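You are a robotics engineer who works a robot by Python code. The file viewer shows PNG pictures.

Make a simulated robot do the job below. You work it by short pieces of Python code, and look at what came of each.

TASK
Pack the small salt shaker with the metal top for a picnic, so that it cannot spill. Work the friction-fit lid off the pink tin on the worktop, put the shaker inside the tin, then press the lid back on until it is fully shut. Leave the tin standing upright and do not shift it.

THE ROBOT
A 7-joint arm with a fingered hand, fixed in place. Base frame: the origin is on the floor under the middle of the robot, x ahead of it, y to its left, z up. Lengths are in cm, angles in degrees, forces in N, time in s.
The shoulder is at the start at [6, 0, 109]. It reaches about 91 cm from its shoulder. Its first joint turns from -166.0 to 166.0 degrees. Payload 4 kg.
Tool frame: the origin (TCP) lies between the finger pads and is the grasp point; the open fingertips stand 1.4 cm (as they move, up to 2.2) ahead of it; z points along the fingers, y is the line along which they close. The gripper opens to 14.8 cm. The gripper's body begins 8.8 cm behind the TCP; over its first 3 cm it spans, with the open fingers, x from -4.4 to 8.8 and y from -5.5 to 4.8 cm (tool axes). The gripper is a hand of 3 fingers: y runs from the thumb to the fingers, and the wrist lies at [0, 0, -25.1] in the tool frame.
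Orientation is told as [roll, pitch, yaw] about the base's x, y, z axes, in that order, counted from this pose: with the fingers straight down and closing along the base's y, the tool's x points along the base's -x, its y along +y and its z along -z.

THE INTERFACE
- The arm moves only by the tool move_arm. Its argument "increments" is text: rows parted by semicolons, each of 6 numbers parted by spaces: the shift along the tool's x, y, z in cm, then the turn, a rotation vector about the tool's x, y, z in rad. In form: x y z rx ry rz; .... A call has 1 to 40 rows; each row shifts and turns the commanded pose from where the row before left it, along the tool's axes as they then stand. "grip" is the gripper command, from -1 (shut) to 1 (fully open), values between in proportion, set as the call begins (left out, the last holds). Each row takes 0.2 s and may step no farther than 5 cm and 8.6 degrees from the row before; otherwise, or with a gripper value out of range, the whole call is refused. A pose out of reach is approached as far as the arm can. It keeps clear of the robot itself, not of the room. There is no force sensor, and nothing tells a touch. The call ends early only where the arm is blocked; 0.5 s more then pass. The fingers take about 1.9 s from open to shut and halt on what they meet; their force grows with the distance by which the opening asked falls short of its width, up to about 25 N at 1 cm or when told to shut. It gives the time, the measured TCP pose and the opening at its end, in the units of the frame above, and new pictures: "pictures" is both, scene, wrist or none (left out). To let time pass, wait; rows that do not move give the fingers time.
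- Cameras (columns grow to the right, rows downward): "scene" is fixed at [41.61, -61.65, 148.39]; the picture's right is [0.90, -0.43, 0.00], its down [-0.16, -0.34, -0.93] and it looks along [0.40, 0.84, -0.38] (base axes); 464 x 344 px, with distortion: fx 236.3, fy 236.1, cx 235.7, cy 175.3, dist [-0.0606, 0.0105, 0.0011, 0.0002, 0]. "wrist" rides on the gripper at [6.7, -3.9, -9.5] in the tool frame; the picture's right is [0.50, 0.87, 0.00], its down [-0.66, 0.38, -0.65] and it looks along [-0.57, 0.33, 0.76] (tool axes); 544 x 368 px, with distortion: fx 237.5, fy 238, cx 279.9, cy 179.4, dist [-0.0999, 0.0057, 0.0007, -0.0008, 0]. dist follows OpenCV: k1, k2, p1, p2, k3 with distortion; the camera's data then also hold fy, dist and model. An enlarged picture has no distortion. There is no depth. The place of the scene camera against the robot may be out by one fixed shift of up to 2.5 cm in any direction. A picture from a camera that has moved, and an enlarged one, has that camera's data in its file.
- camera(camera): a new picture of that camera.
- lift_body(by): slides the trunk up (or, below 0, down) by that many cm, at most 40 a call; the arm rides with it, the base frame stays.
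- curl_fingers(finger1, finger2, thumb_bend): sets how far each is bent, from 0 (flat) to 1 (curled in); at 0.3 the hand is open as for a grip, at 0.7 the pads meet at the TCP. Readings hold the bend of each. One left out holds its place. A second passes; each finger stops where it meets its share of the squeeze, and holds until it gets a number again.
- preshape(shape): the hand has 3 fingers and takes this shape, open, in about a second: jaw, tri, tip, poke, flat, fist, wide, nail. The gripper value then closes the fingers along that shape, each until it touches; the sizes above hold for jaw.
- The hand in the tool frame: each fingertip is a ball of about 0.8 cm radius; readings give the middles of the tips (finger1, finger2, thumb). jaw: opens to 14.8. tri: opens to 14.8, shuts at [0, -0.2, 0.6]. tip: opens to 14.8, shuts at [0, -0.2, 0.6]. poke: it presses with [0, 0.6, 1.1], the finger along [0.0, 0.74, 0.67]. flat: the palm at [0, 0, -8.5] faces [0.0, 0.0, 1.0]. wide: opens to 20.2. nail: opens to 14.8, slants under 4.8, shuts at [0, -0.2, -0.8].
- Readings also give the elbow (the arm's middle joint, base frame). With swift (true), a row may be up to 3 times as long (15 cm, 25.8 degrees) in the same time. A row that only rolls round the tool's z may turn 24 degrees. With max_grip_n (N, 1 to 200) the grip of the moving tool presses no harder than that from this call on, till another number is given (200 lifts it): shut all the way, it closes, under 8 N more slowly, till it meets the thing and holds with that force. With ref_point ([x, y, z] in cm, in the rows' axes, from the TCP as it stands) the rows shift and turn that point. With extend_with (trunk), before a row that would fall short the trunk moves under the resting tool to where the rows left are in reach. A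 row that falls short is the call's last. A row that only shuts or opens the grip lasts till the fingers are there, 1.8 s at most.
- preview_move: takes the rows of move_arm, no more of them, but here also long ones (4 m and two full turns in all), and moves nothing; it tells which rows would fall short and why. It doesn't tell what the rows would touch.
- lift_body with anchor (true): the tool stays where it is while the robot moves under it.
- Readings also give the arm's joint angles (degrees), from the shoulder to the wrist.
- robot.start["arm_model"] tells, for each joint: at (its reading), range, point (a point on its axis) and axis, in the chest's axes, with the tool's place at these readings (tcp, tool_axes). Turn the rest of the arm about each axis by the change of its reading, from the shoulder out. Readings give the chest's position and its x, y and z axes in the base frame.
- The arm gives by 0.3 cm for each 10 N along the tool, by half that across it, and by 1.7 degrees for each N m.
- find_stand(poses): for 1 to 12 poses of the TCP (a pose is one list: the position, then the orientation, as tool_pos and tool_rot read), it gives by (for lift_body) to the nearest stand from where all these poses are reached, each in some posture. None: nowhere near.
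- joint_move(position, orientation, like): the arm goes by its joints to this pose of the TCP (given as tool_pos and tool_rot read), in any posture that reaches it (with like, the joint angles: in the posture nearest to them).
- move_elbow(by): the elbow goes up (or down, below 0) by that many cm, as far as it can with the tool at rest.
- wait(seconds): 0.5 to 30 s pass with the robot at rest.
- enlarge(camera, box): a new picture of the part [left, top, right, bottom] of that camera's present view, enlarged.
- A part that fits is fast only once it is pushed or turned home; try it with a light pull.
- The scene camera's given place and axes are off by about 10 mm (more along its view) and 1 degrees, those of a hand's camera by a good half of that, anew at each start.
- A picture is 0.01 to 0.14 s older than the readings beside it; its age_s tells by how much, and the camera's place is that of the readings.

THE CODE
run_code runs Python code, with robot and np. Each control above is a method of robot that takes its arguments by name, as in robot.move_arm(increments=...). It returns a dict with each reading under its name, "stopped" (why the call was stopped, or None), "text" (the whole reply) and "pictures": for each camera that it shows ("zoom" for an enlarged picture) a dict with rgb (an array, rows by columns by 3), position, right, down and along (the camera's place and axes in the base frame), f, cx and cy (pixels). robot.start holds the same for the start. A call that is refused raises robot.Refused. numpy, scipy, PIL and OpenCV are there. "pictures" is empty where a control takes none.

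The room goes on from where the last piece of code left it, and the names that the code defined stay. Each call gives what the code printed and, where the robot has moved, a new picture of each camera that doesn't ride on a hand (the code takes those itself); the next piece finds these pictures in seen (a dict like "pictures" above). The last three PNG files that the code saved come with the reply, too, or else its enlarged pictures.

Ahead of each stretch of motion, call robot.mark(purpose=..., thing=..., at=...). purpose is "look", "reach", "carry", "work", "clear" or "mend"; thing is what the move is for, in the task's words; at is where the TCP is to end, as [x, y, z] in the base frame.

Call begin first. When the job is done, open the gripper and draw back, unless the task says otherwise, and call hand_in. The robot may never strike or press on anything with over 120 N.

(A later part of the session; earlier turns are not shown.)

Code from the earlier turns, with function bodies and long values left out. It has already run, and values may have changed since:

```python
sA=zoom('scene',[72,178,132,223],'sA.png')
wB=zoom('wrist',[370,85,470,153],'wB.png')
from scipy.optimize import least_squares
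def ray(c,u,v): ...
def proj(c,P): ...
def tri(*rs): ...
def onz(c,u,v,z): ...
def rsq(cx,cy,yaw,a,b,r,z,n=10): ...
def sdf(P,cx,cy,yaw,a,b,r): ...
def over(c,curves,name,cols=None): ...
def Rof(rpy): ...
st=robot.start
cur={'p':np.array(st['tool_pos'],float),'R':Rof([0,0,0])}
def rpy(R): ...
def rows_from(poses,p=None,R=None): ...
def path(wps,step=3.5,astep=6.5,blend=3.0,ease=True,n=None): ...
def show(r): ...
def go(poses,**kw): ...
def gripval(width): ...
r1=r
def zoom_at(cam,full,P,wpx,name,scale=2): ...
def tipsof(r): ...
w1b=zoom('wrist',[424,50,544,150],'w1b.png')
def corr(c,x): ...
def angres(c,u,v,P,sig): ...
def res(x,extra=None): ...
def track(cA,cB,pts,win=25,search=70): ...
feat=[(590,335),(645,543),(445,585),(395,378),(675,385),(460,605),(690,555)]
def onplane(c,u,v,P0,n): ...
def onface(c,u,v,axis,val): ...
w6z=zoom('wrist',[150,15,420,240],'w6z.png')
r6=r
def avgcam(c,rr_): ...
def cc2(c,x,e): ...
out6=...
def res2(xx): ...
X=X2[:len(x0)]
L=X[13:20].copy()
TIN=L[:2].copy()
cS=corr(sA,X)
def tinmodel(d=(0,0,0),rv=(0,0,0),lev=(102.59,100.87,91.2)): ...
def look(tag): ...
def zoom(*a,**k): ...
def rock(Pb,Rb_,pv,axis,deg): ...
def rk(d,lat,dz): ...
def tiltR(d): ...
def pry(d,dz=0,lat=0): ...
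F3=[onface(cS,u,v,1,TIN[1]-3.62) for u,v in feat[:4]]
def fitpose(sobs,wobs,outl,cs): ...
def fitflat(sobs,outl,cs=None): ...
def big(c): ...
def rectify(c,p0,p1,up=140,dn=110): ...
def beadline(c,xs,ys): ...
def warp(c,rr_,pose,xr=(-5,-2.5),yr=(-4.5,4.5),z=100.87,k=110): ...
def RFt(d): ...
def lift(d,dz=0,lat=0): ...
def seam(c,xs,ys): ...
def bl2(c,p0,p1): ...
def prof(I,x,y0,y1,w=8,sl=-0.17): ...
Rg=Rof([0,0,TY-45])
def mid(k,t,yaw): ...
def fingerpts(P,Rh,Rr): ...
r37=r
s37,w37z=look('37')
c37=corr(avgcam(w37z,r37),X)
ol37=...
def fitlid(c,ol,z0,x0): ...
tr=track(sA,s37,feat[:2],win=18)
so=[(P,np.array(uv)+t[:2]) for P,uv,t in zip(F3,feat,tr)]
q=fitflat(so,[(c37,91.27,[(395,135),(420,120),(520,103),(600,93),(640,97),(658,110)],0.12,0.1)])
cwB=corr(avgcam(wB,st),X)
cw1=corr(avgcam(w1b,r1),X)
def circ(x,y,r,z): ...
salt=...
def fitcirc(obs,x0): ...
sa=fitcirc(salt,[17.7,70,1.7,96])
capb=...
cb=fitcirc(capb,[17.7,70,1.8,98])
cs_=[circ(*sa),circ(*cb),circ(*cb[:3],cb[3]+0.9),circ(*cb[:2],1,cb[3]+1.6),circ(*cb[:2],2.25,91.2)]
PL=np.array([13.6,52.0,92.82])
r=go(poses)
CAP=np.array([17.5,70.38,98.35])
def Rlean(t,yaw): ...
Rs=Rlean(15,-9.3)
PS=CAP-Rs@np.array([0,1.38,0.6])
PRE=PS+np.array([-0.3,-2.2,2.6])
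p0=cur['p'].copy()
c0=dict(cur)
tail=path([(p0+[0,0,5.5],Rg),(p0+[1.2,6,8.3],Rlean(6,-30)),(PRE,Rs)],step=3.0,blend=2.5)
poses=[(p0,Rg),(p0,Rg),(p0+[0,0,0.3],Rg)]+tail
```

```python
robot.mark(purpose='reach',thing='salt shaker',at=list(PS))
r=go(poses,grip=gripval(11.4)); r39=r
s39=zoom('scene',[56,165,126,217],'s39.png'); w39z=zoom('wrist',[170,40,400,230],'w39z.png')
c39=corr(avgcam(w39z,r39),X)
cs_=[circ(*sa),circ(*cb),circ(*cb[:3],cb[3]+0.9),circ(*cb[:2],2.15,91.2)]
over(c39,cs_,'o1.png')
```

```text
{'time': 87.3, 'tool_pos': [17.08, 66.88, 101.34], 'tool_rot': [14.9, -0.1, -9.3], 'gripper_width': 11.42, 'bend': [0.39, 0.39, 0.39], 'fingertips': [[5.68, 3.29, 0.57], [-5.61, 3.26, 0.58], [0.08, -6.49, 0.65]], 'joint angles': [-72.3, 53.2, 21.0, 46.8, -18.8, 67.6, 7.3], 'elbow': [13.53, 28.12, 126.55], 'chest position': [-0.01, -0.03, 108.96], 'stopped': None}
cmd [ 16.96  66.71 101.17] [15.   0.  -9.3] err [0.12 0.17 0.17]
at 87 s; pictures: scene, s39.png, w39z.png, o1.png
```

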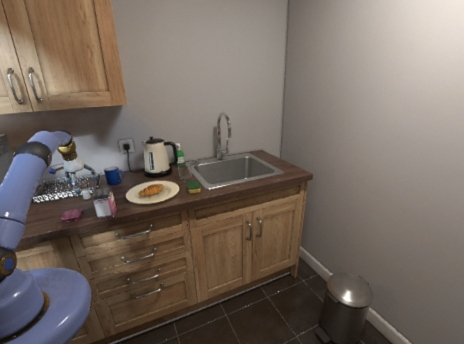

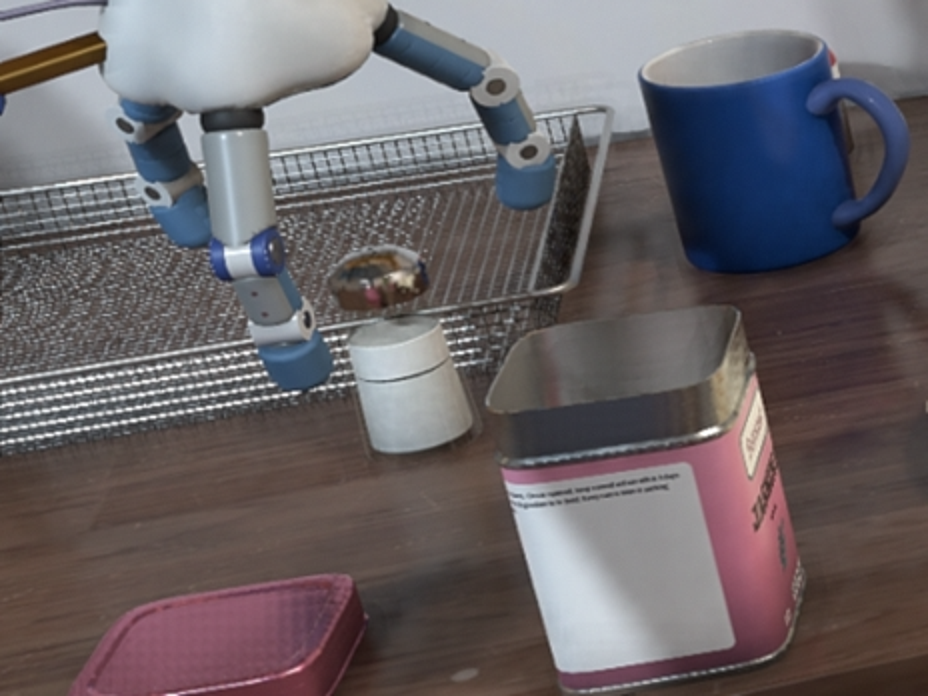

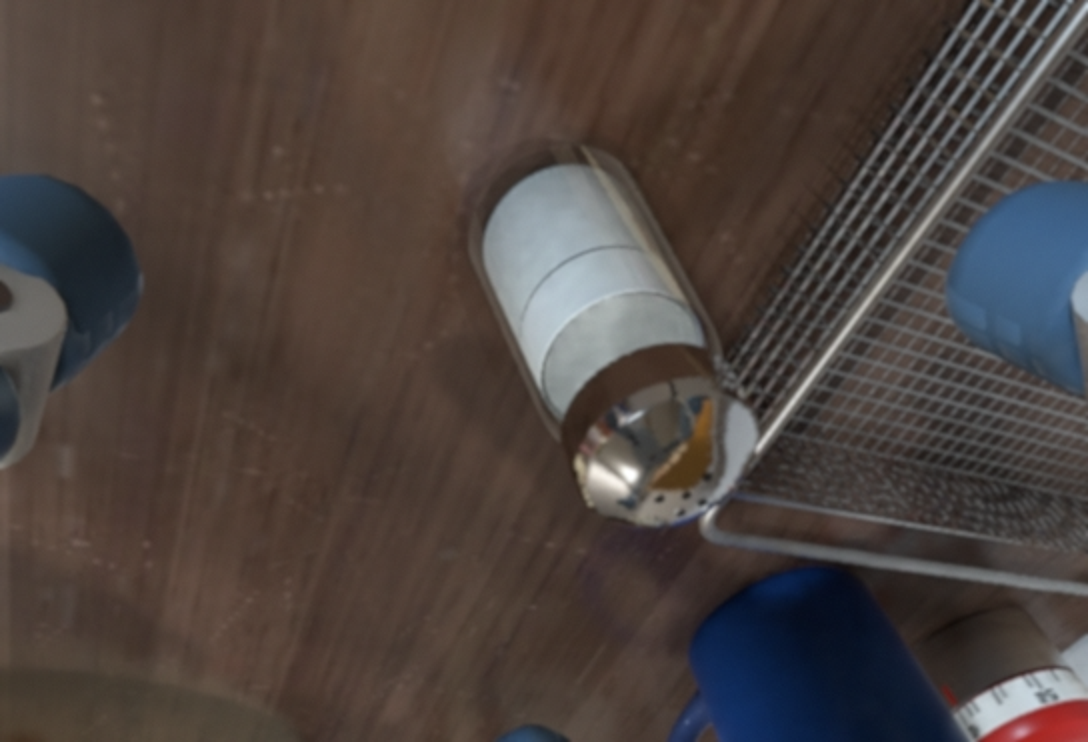

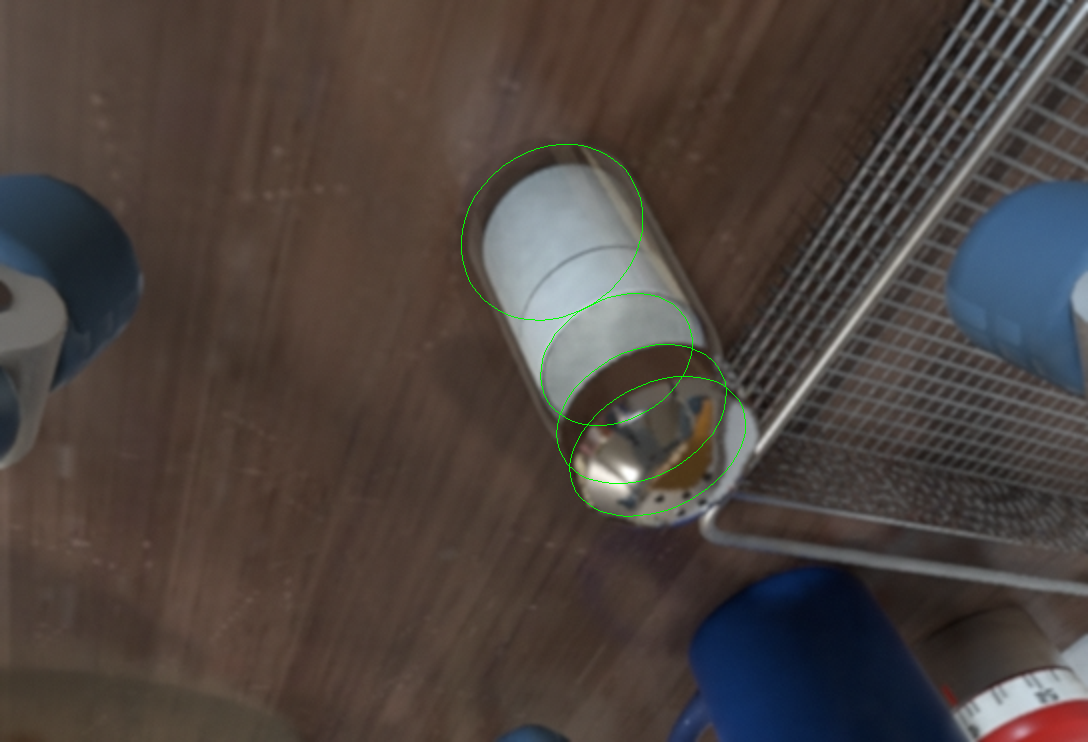

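```python
CAP=np.array([17.46,70.42,98.35]); PS=CAP-Rs@np.array([0,1.38,0.6])-[0.03,0.05,0.1]
robot.mark(purpose='reach',thing='salt shaker',at=list(PS))
r=go(path([(PS,Rs)],step=1.6),max_grip_n=14)
r=robot.curl_fingers(finger1=0.555,finger2=0.555); show(r); r40=r; print(tipsof(r))
s40=zoom('scene',[66,170,106,200],'s40.png'); w40z=zoom('wrist',[190,60,420,250],'w40z.png')
c40=corr(avgcam(w40z,r40),X)
cs_=[circ(*CAP[:2],1.54,96.01),circ(*CAP[:2],1.62,97.72),circ(*CAP[:2],1.62,98.6),circ(*CAP[:2],2.15,91.2)]+[circ(*p[:2],0.8,p[2]) for p in tipsof(r)]
over(c40,cs_,'o1.png')
```

```text
{'time': 88.7, 'tool_pos': [17.36, 68.91, 98.53], 'tool_rot': [14.9, -0.1, -9.3], 'gripper_width': 11.42, 'bend': [0.39, 0.39, 0.39], 'fingertips': [[5.68, 3.29, 0.57], [-5.61, 3.26, 0.58], [0.08, -6.49, 0.65]], 'joint angles': [-74.3, 60.4, 20.4, 37.4, -19.4, 69.3, 6.2], 'elbow': [13.41, 30.05, 122.82], 'chest position': [-0.01, -0.03, 108.96], 'stopped': None}
cmd [17.19 68.9  98.47] [15.   0.  -9.3] err [0.17 0.01 0.06]
{'time': 89.9, 'tool_pos': [17.37, 68.91, 98.54], 'tool_rot': [14.9, -0.1, -9.3], 'gripper_width': 7.39, 'bend': [0.55, 0.55, 0.41], 'fingertips': [[3.14, 1.78, 0.63], [-3.24, 1.76, 0.57], [0.08, -6.49, 0.65]], 'joint angles': [-74.2, 60.3, 20.4, 37.5, -19.4, 69.3, 6.3], 'elbow': [13.41, 30.05, 122.82], 'chest position': [-0.01, -0.03, 108.96], 'stopped': None}
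[[14.57569957 71.27479626 98.38339934]
 [20.86612182 70.2094817  98.44737436]
 [16.30847401 62.89787717 96.24292759]]
at 90 s; pictures: scene, s40.png, w40z.png, o1.png
```

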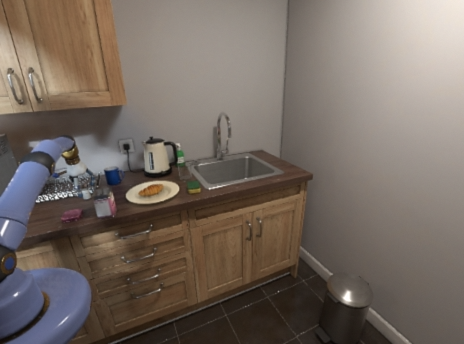

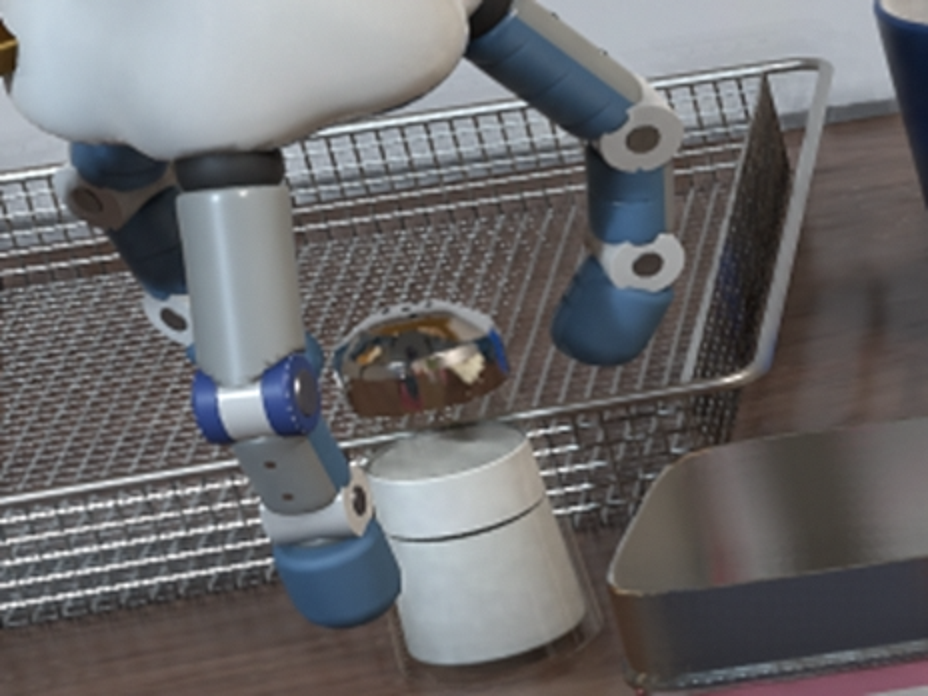

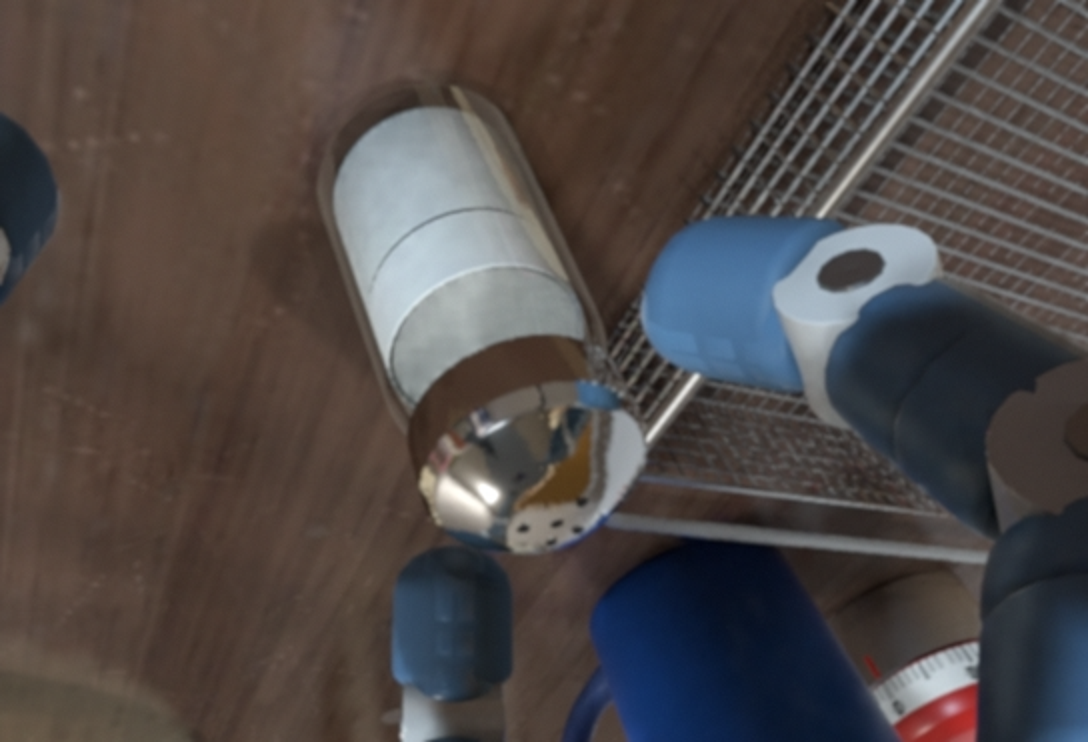

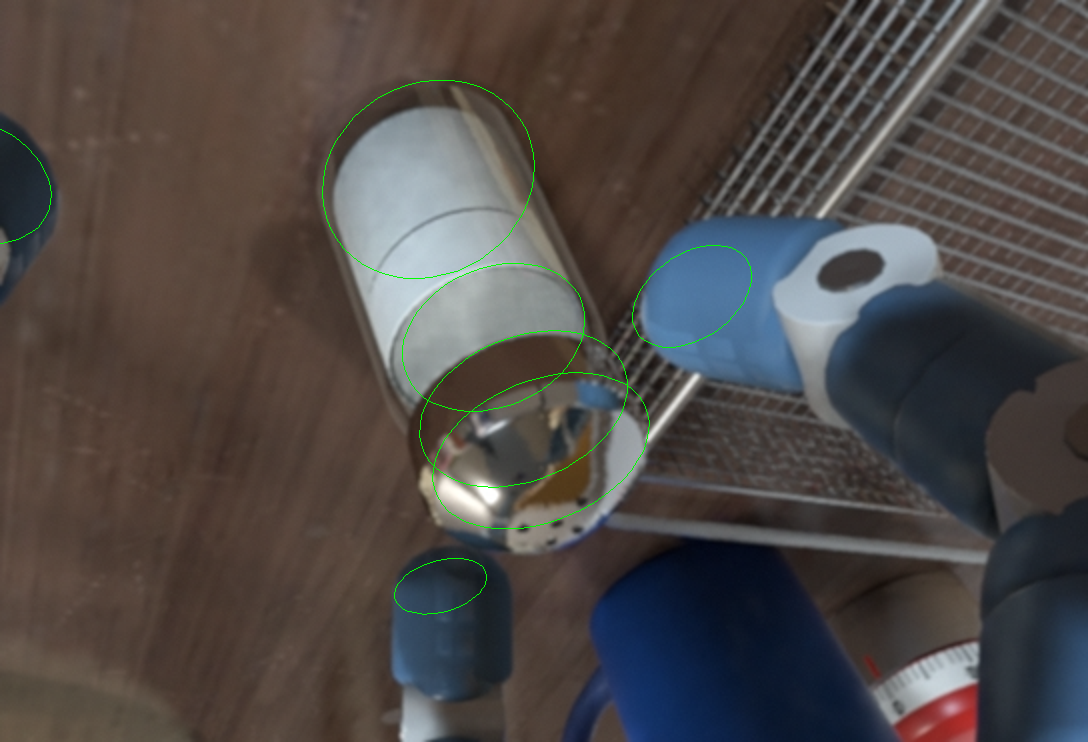

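```python
r=robot.curl_fingers(finger1=0.67,finger2=0.67); show(r); r41=r; print(tipsof(r))
w41z=zoom('wrist',[190,60,420,250],'w41z.png')
s41=zoom('scene',[66,170,106,200],'s41.png')
```

```text
{'time': 91.3, 'tool_pos': [17.38, 68.88, 98.75], 'tool_rot': [15.0, -0.1, -9.3], 'gripper_width': 6.57, 'bend': [0.6, 0.6, 0.41], 'fingertips': [[2.22, 1.14, 0.91], [-2.16, 1.15, 0.94], [0.08, -6.49, 0.65]], 'joint angles': [-74.2, 60.3, 20.4, 37.5, -19.4, 69.3, 6.2], 'elbow': [13.41, 30.05, 122.82], 'chest position': [-0.02, -0.04, 108.96], 'stopped': None}
[[15.40620214 70.5577063  98.16218747]
 [19.7314848  69.86707    98.14344246]
 [16.31914171 62.87183955 96.4422765 ]]
at 91 s; pictures: scene, w41z.png, s41.png
```

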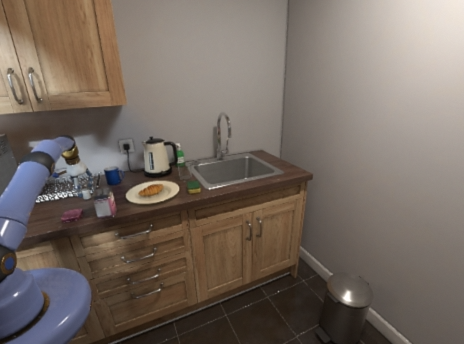

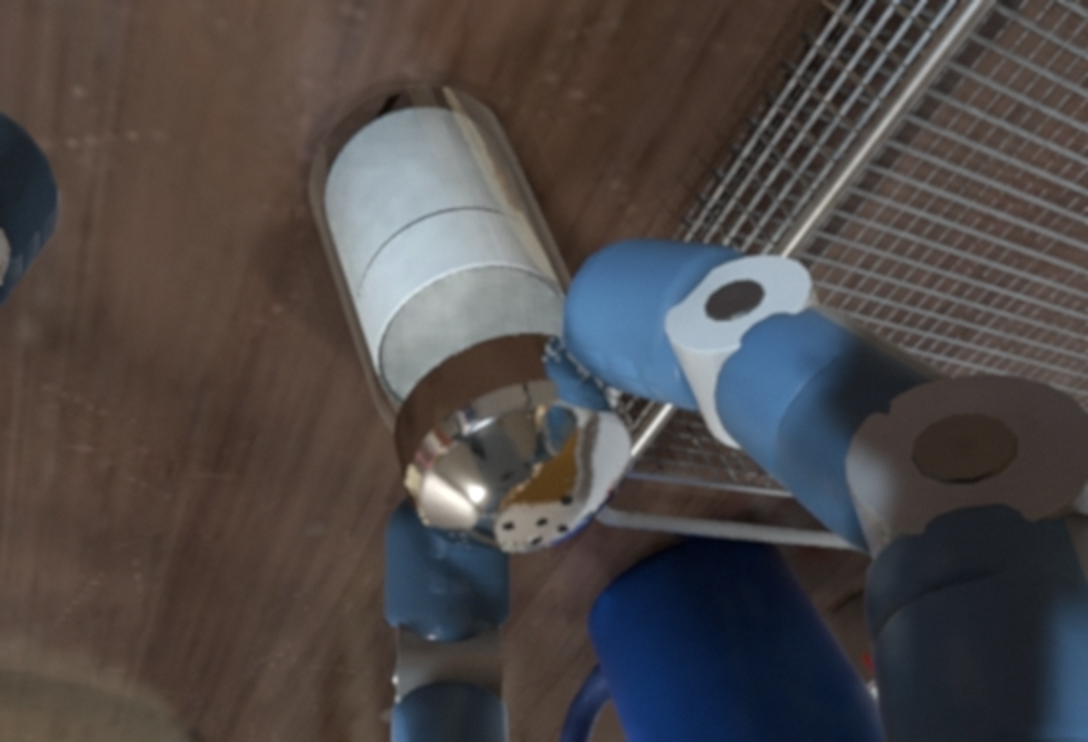

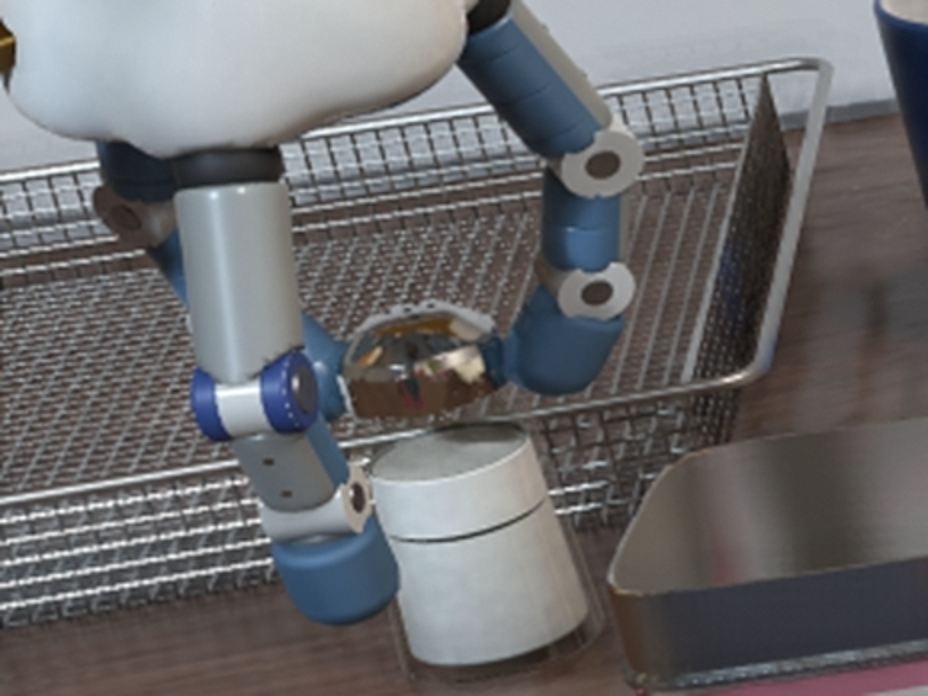

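```python
P1=PS+[0,-0.6,1.8]
robot.mark(purpose='carry',thing='salt shaker',at=[27.0,47.3,101.0])
r=go([(PS+[0,0,0.3],Rs),(PS+[0,-0.1,0.8],Rs),(PS+[0,-0.35,1.4],Rs),(P1,Rs)]); r42=r; print(tipsof(r))
w42z=zoom('wrist',[190,60,420,250],'w42z.png')
s42=zoom('scene',[66,170,106,200],'s42.png')
s42b=zoom('scene',[86,180,126,220],'s42b.png')
```

```text
{'time': 92.5, 'tool_pos': [17.12, 68.43, 100.36], 'tool_rot': [14.9, -0.1, -9.3], 'gripper_width': 6.47, 'bend': [0.6, 0.6, 0.41], 'fingertips': [[2.33, 1.08, 0.93], [-2.25, 1.08, 0.89], [0.08, -6.49, 0.65]], 'joint angles': [-74.0, 58.1, 20.5, 38.6, -19.1, 70.4, 6.3], 'elbow': [13.06, 29.64, 124.21], 'chest position': [-0.01, -0.02, 108.96], 'stopped': None}
cmd [ 17.19  68.3  100.27] [15.   0.  -9.3] err [-0.07  0.13  0.09]
[[15.02900789 70.07231909 99.73490799]
 [19.54707146 69.3220355  99.78155658]
 [16.05847401 62.41787717 98.06292759]]
at 92 s; pictures: scene, w42z.png, s42.png, s42b.png
```

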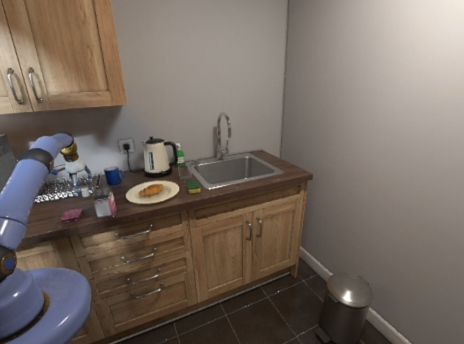

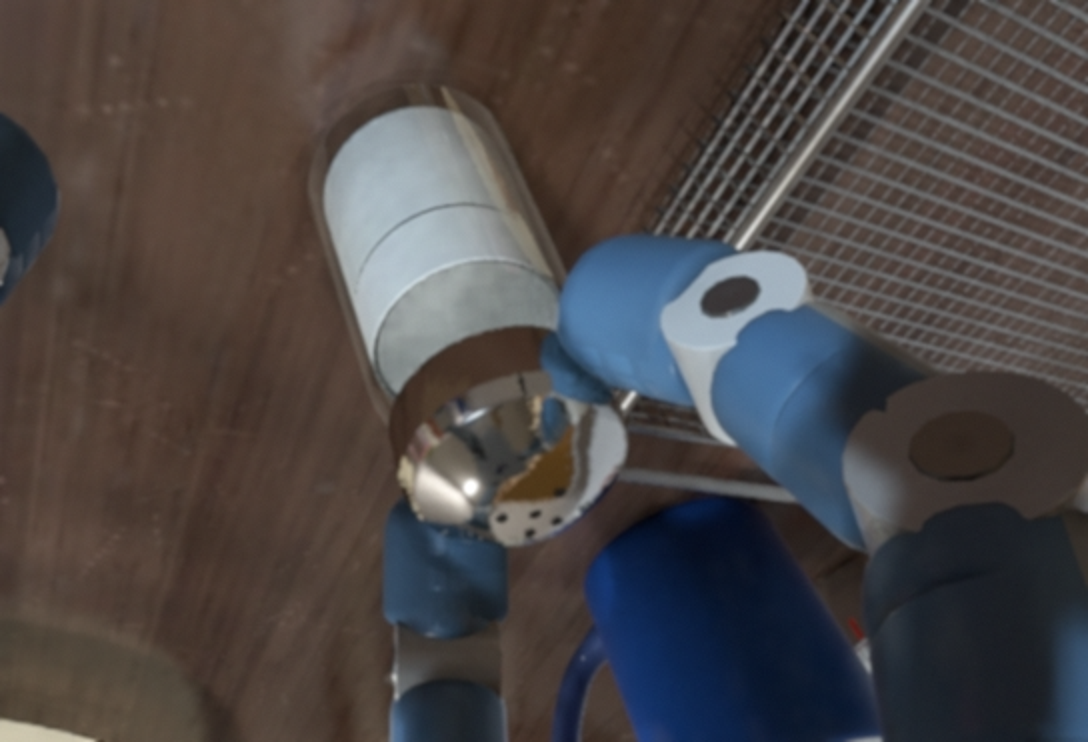

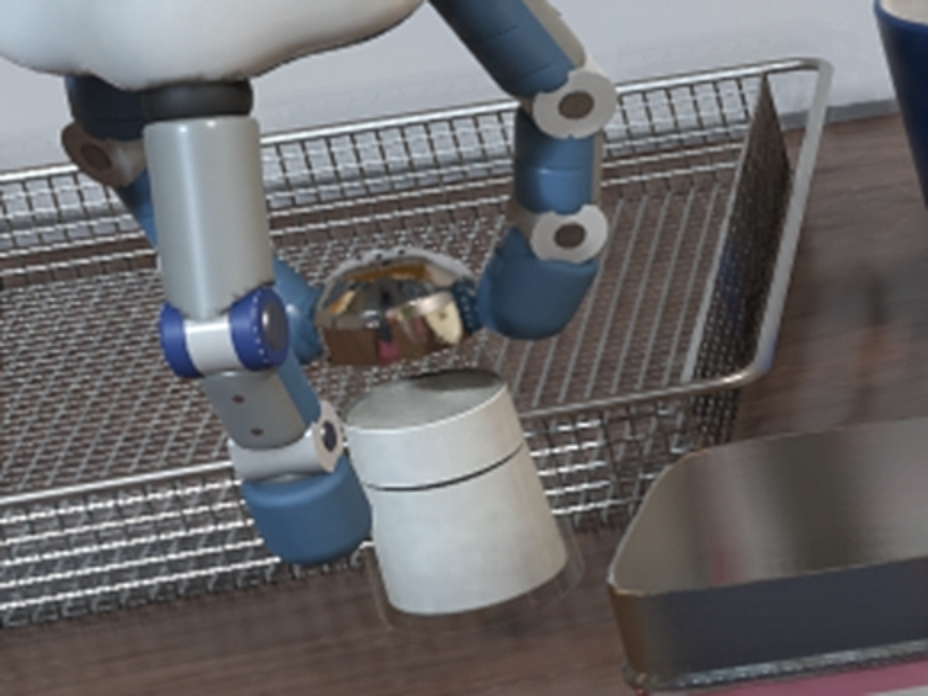

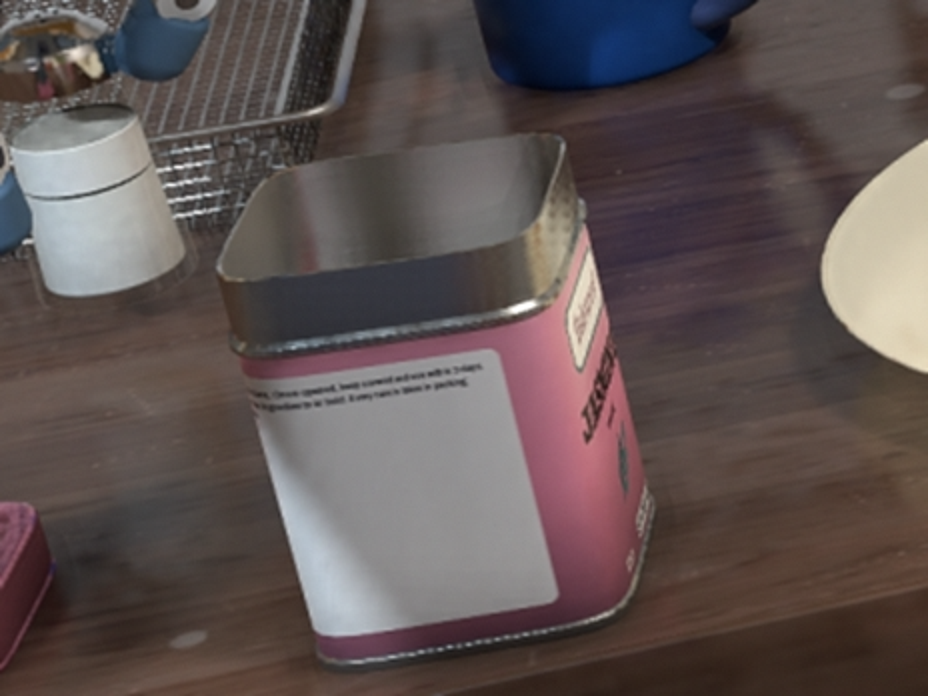

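```python
c=corr(s42b,X)
rim=[(217,268),(235,228),(262,183),(290,167),(400,150),(520,134),(555,135),(566,152),(545,205),(520,237),(470,250),(370,265),(270,278),(230,279)]
def rs(p): return sdf(np.array([onz(c,u,v,p[0]) for u,v in rim]),p[1],48.3,p[2],p[3],p[3],p[4])
f=least_squares(rs,[102.4,27.78,-8,3.6,1.3]); print(f.x.round(2),f.fun.round(2))
TC=np.array([27.8,48.3]); TY=-7.9
Rt=Rlean(15,TY-45); PIN=np.array([0.04,1.1,0.92])
def tcp_for(pin,R_): return np.array(pin)-R_@PIN
PA=tcp_for([*TC,110.6],Rt); print(PA)
poses=path([([17.6,60,103.5],Rlean(15,-18)),([19.3,53.3,111.8],Rlean(15,-36)),(PA+[0,0,0.5],Rt)],step=2.6,astep=5,blend=3)
poses[-1]=(PA,Rt)
for P,R_ in poses:
    b=P+R_@PIN-[0,0,7.05]; print(P.round(1),round(sdf(b[None],*TC,TY,3.75,3.75,1.3)[0]-2.15,1),round(b[2]-102.45,1))
print(robot.preview_move(increments=rows_from(poses+[(PA-[0,0,11],Rt)]))['text'])
```

```text
[102.33  27.71  -6.98   3.58   1.27] [-0.01  0.04 -0.02  0.02 -0.03 -0.   -0.02  0.04  0.    0.01 -0.05  0.03 -0.01  0.01]
[ 26.78676519  47.48354507 111.20395081]
[ 17.2  67.4 100.6] 16.0 -9.5
[ 17.3  65.4 101.4] 14.2 -8.7
[ 17.4  63.3 102.2] 12.2 -7.9
[ 17.6  61.2 103.2] 10.3 -6.9
[ 17.8  59.3 104.6] 8.6 -5.5
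[ 18.2  57.8 106.2] 7.2 -3.9
[ 18.5  56.3 108.1] 5.8 -2.0
[ 18.9  54.9 109.8] 4.4 -0.3
[ 19.7  53.4 111.1] 2.8 1.0
[ 21.1  52.  111.7] 0.8 1.6
[ 22.9  50.5 111.8] -1.5 1.6
[ 24.8  49.1 111.7] -3.6 1.6
[ 26.2  47.9 111.7] -5.2 1.6
[ 26.8  47.5 111.2] -5.9 1.1
every row is in reach
fingertips at the last pose, as now bent (base frame): [[26.5, 50.1, 99.7], [29.2, 46.5, 99.7], [21.9, 43.8, 98.0]]
at 92 s; pictures: scene
```

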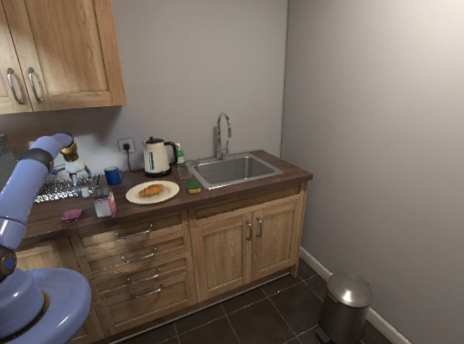

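```python
r=go(poses); r43=r; print(tipsof(r))
w43z=zoom('wrist',[170,20,420,240],'w43z.png')
s43=zoom('scene',[72,160,132,220],'s43.png')
c43=corr(avgcam(w43z,r43),X)
pin=np.array(r['tool_pos'])+Rof(r['tool_rot'])@PIN; print(pin)
def shk(p): return [circ(*p[:2],1.54,p[2]-2.1),circ(*p[:2],1.62,p[2]-0.4),circ(*p[:2],2.15,p[2]-6.9)]
tinrim=lambda: [rsq(*TC,TY,3.58,3.58,1.27,102.35),rsq(*TC,TY,3.58,3.58,1.27,91.3)]
over(c43,shk(pin)+tinrim(),'o1.png')
```

```text
{'time': 95.6, 'tool_pos': [26.99, 47.52, 111.13], 'tool_rot': [14.9, 0.2, -52.9], 'gripper_width': 6.46, 'bend': [0.6, 0.6, 0.41], 'fingertips': [[2.33, 1.08, 0.93], [-2.25, 1.08, 0.89], [0.08, -6.49, 0.65]], 'joint angles': [-61.9, 18.6, 10.7, 85.7, -13.0, 64.0, 39.2], 'elbow': [11.99, 12.56, 139.93], 'chest position': [0.0, -0.04, 108.96], 'stopped': None}
cmd [ 26.79  47.48 111.2 ] [ 15.    0.  -52.9] err [ 0.2   0.04 -0.07]
[[ 26.60638267  50.15389529 110.51711066]
 [ 29.36093642  46.49467135 110.53977829]
 [ 22.06794096  43.90783091 108.83335697]]
[ 28.0011162   48.33750547 110.5239234 ]
at 96 s; pictures: scene, w43z.png, s43.png, o1.png
```

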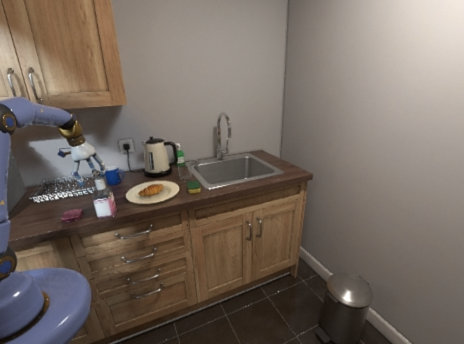

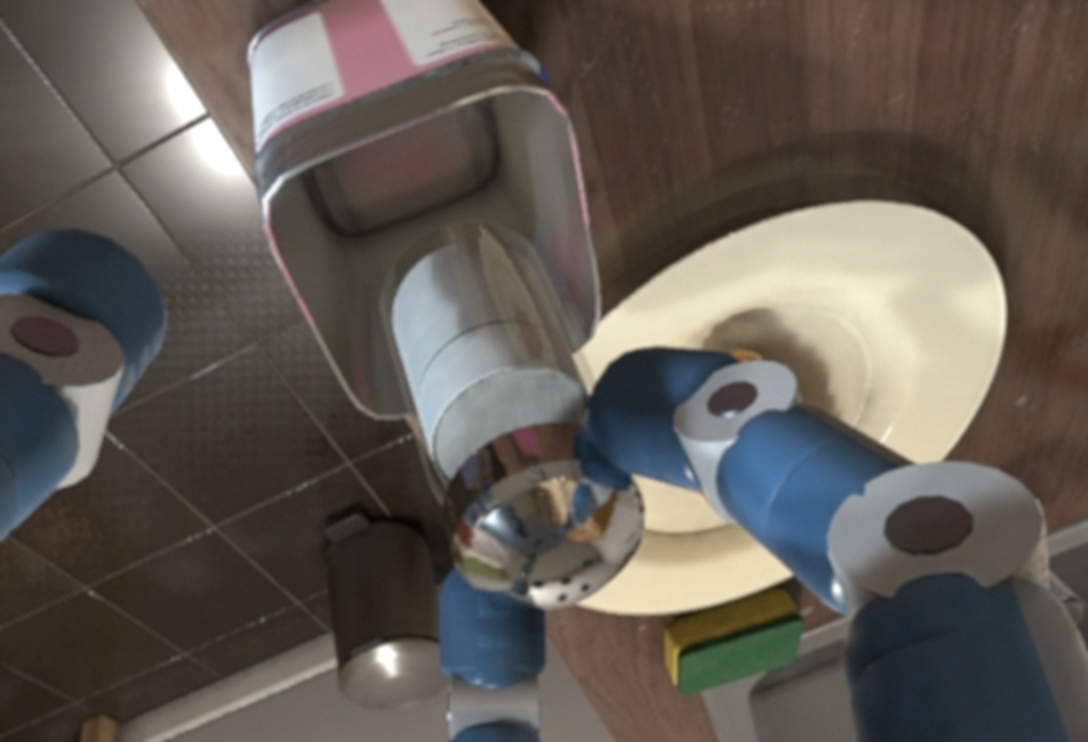

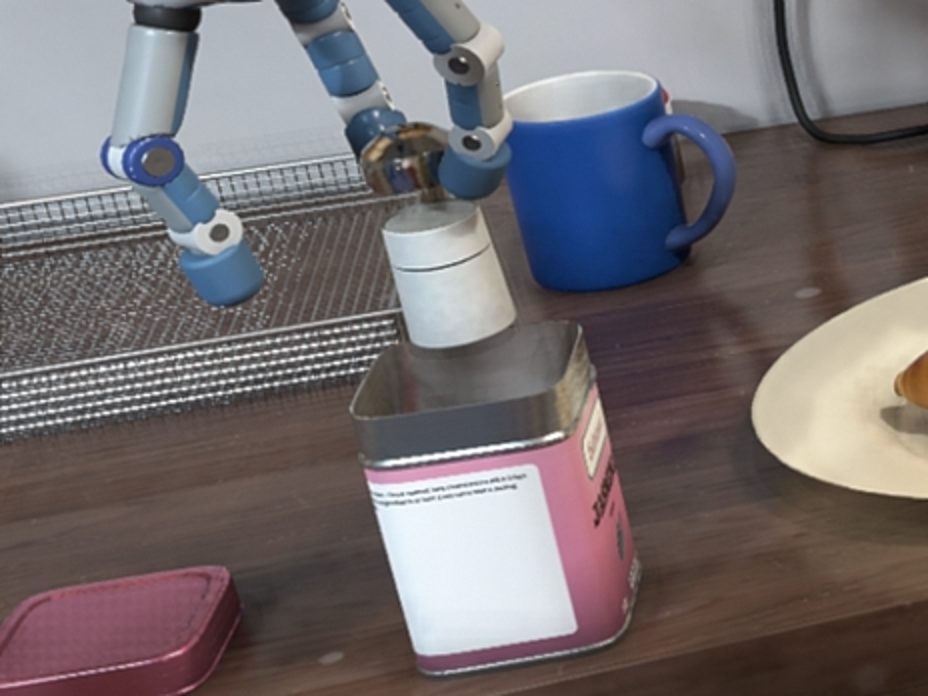

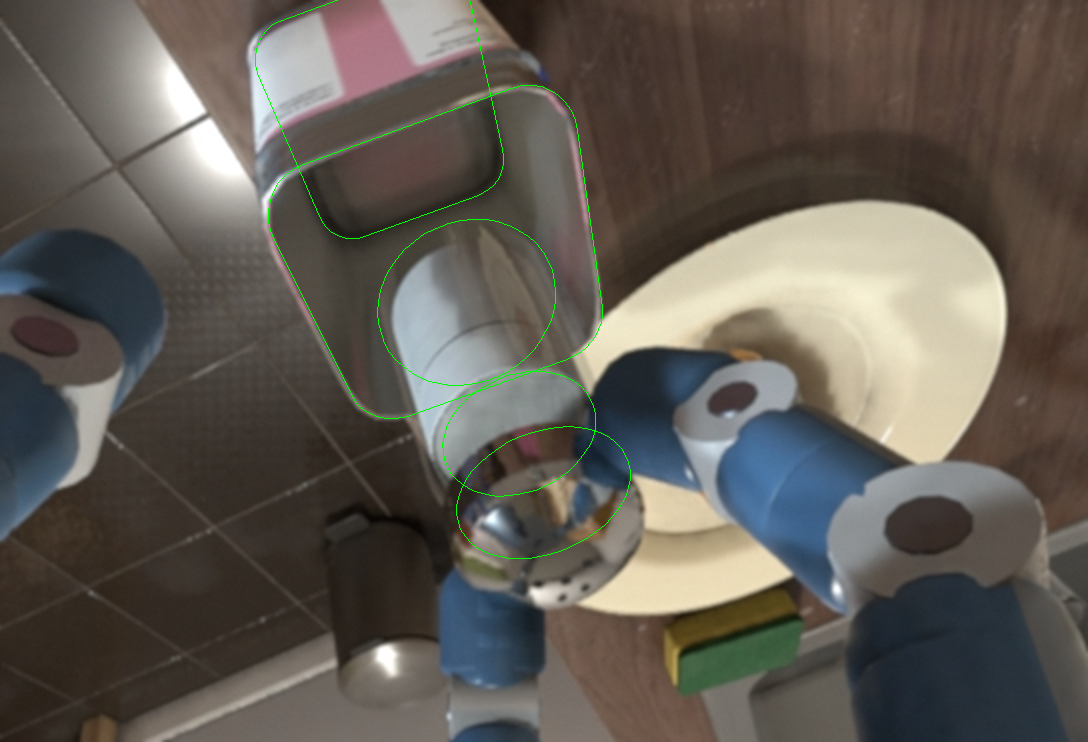

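```python
PB=tcp_for([27.68,48.24,100.6],Rt)
robot.mark(purpose='carry',thing='salt shaker',at=list(PB))
r=go(path([(PB+[0,0,5],Rt),(PB,Rt)],step=1.8)); r44=r; print(tipsof(r))
w44z=zoom('wrist',[170,20,420,260],'w44z.png')
s44=zoom('scene',[72,178,132,223],'s44.png'); print(track(s37,s44,[(553,345),(607,554),(413,587)],win=18))
s44z=zoom('scene',[86,178,122,205],'s44z.png')
```

```text
{'time': 97.7, 'tool_pos': [26.63, 47.48, 101.73], 'tool_rot': [15.4, 0.4, -53.0], 'gripper_width': 6.5, 'bend': [0.6, 0.6, 0.41], 'fingertips': [[2.2, 1.23, 1.0], [-2.25, 1.08, 0.89], [0.08, -6.49, 0.65]], 'joint angles': [-62.7, 22.6, 9.7, 97.4, -16.2, 48.4, 43.9], 'elbow': [12.88, 14.47, 138.85], 'chest position': [-0.01, 0.08, 108.94], 'stopped': None}
cmd [ 26.67  47.42 101.2 ] [ 15.    0.  -52.9] err [-0.04  0.06  0.53]
[[ 26.46249533  50.11397985 101.10791293]
 [ 29.00196192  46.45515846 101.14306178]
 [ 21.71279001  43.89532846  99.38049456]]
[(1, -1, 0.99), (1, -1, 1.0), (1, 0, 1.0)]
at 98 s; pictures: scene, w44z.png, s44.png, s44z.png
```

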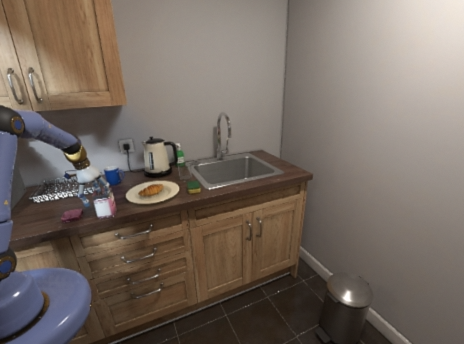

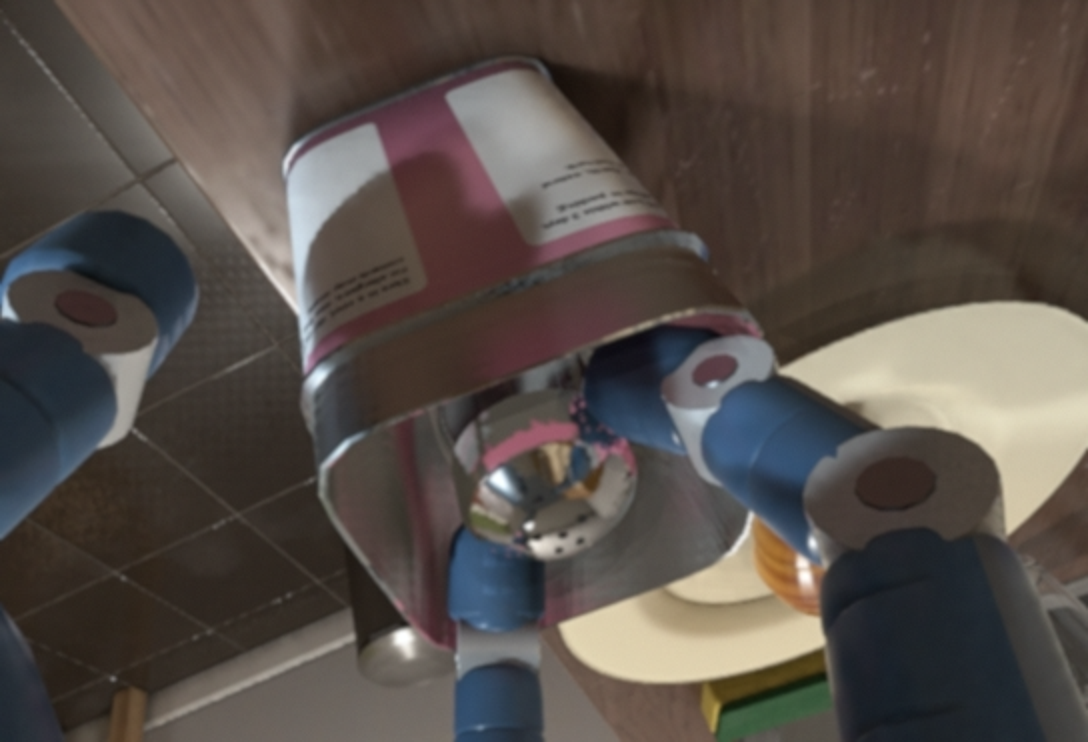

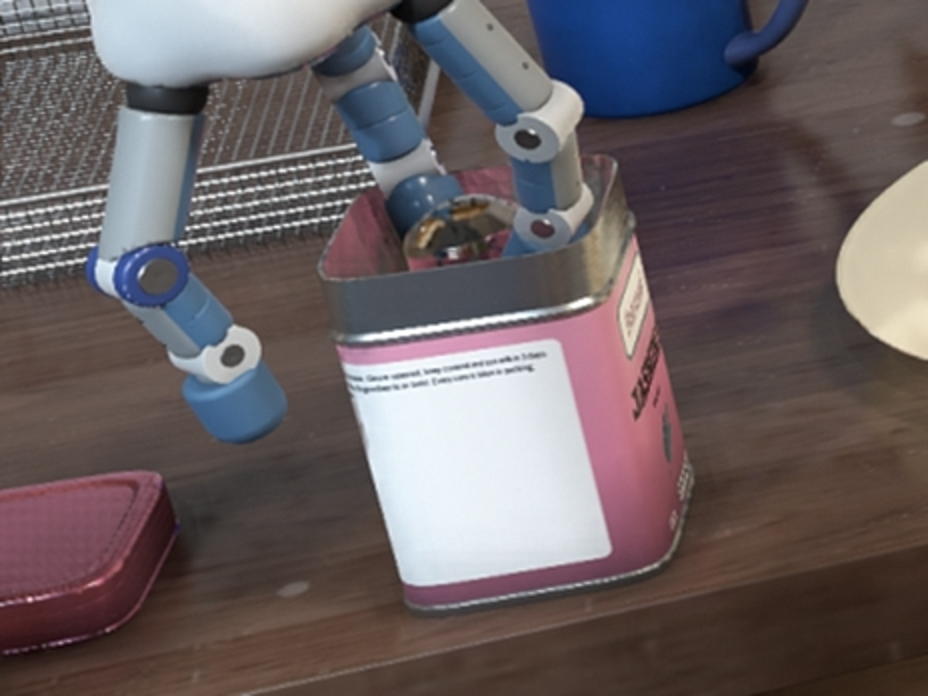

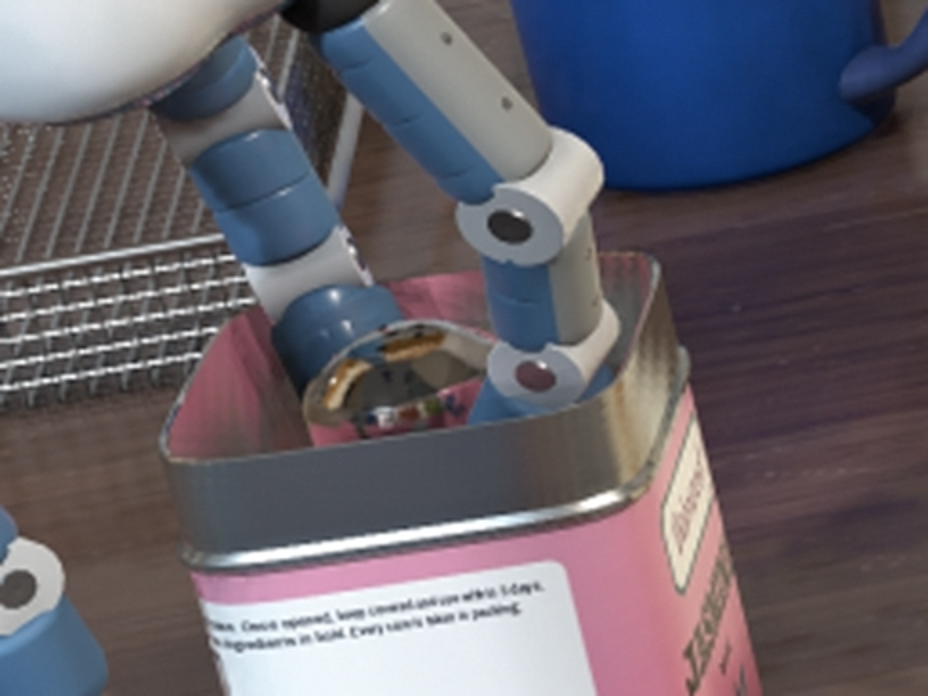

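```python
Rt2=Rlean(13.7,TY-45)
PC=tcp_for([27.72,48.27,101.48],Rt2)
robot.mark(purpose='carry',thing='salt shaker',at=list(PC))
r=go([((PB+PC)/2,Rlean(14.4,TY-45)),(PC,Rt2)])
robot.mark(purpose='clear',thing='salt shaker',at=list(PC))
r=robot.curl_fingers(finger1=0.582,finger2=0.582); show(r); r45=r; print(tipsof(r))
w45z=zoom('wrist',[170,20,420,260],'w45z.png')
s45=zoom('scene',[72,178,132,223],'s45.png'); print(track(s37,s45,[(553,345),(607,554),(413,587)],win=18))
```

```text
{'time': 98.6, 'tool_pos': [26.66, 47.53, 102.18], 'tool_rot': [13.8, 0.1, -53.2], 'gripper_width': 6.4, 'bend': [0.6, 0.6, 0.41], 'fingertips': [[2.29, 0.99, 1.07], [-2.26, 1.13, 0.83], [0.08, -6.49, 0.65]], 'joint angles': [-62.1, 23.2, 10.2, 95.1, -14.9, 51.4, 42.4], 'elbow': [13.37, 15.14, 138.56], 'chest position': [0.11, -0.01, 108.95], 'stopped': None}
cmd [ 26.72  47.46 102.11] [ 13.7   0.  -52.9] err [-0.06  0.07  0.07]
{'time': 99.9, 'tool_pos': [26.68, 47.53, 102.22], 'tool_rot': [13.8, 0.1, -53.2], 'gripper_width': 6.6, 'bend': [0.59, 0.58, 0.41], 'fingertips': [[2.35, 1.2, 1.05], [-2.46, 1.29, 0.79], [0.08, -6.49, 0.65]], 'joint angles': [-62.0, 23.2, 10.2, 95.1, -14.9, 51.4, 42.4], 'elbow': [13.37, 15.14, 138.56], 'chest position': [0.11, -0.0, 108.96], 'stopped': None}
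[[ 26.40522237  50.26085123 101.49065179]
 [ 29.30713319  46.42416158 101.75621927]
 [ 21.70721175  43.9145378  100.04082352]]
[(-1, -1, 0.99), (-2, -1, 1.0), (-1, -2, 1.0)]
at 100 s; pictures: scene, w45z.png, s45.png
```

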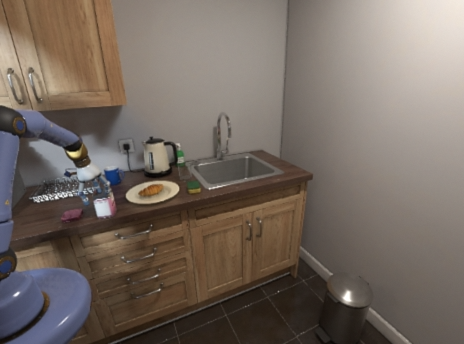

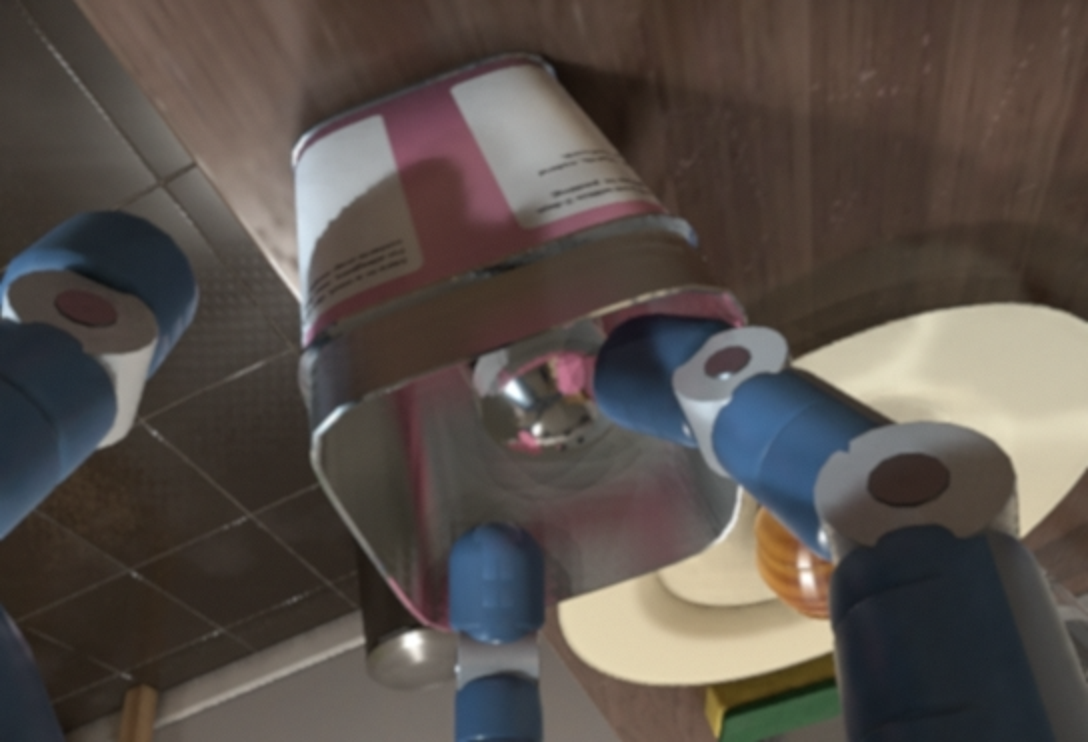

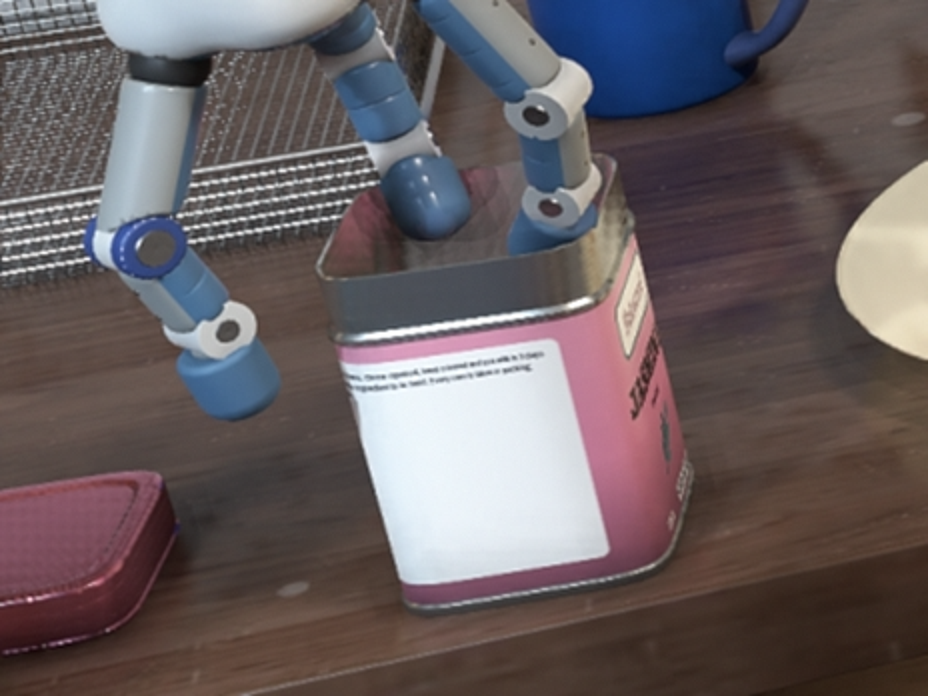

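```python
w45y=zoom('wrist',[170,20,420,260],'w45y.png')
c45=corr(avgcam(w45z,r45),X); print(onz(c45,537,392,98.7))
PD=PC+[-0.6,-0.3,5.5]
robot.mark(purpose='clear',thing='salt shaker',at=list(PD))
r=go([(PC+[0,0,0.4],Rt2),(PC+[0,0,1.3],Rt2),(PC+[0,0,2.8],Rlean(12.5,-52.5)),(PC+[-0.3,-0.1,4.5],Rlean(10.5,-52)),(PD,Rlean(9,-51.5))]); r46=r
w46z=zoom('wrist',[170,0,400,200],'w46z.png')
s46=zoom('scene',[56,175,126,227],'s46.png')
c46=corr(avgcam(w46z,r46),X)
over(c46,tinrim(),'o1.png')
```

```text
[28.42982798 48.71196641 98.7       ]
{'time': 101.5, 'tool_pos': [26.08, 47.17, 107.67], 'tool_rot': [9.0, 0.1, -51.4], 'gripper_width': 6.98, 'bend': [0.58, 0.58, 0.41], 'fingertips': [[2.57, 1.47, 0.63], [-2.64, 1.41, 0.6], [0.08, -6.49, 0.65]], 'joint angles': [-60.0, 22.2, 12.3, 86.1, -10.4, 64.8, 36.4], 'elbow': [13.49, 14.23, 138.79], 'chest position': [0.11, -0.0, 108.96], 'stopped': None}
cmd [ 26.12  47.16 107.61] [  9.    0.  -51.5] err [-0.04  0.01  0.06]
at 101 s; pictures: scene, w46z.png, s46.png, o1.png
```

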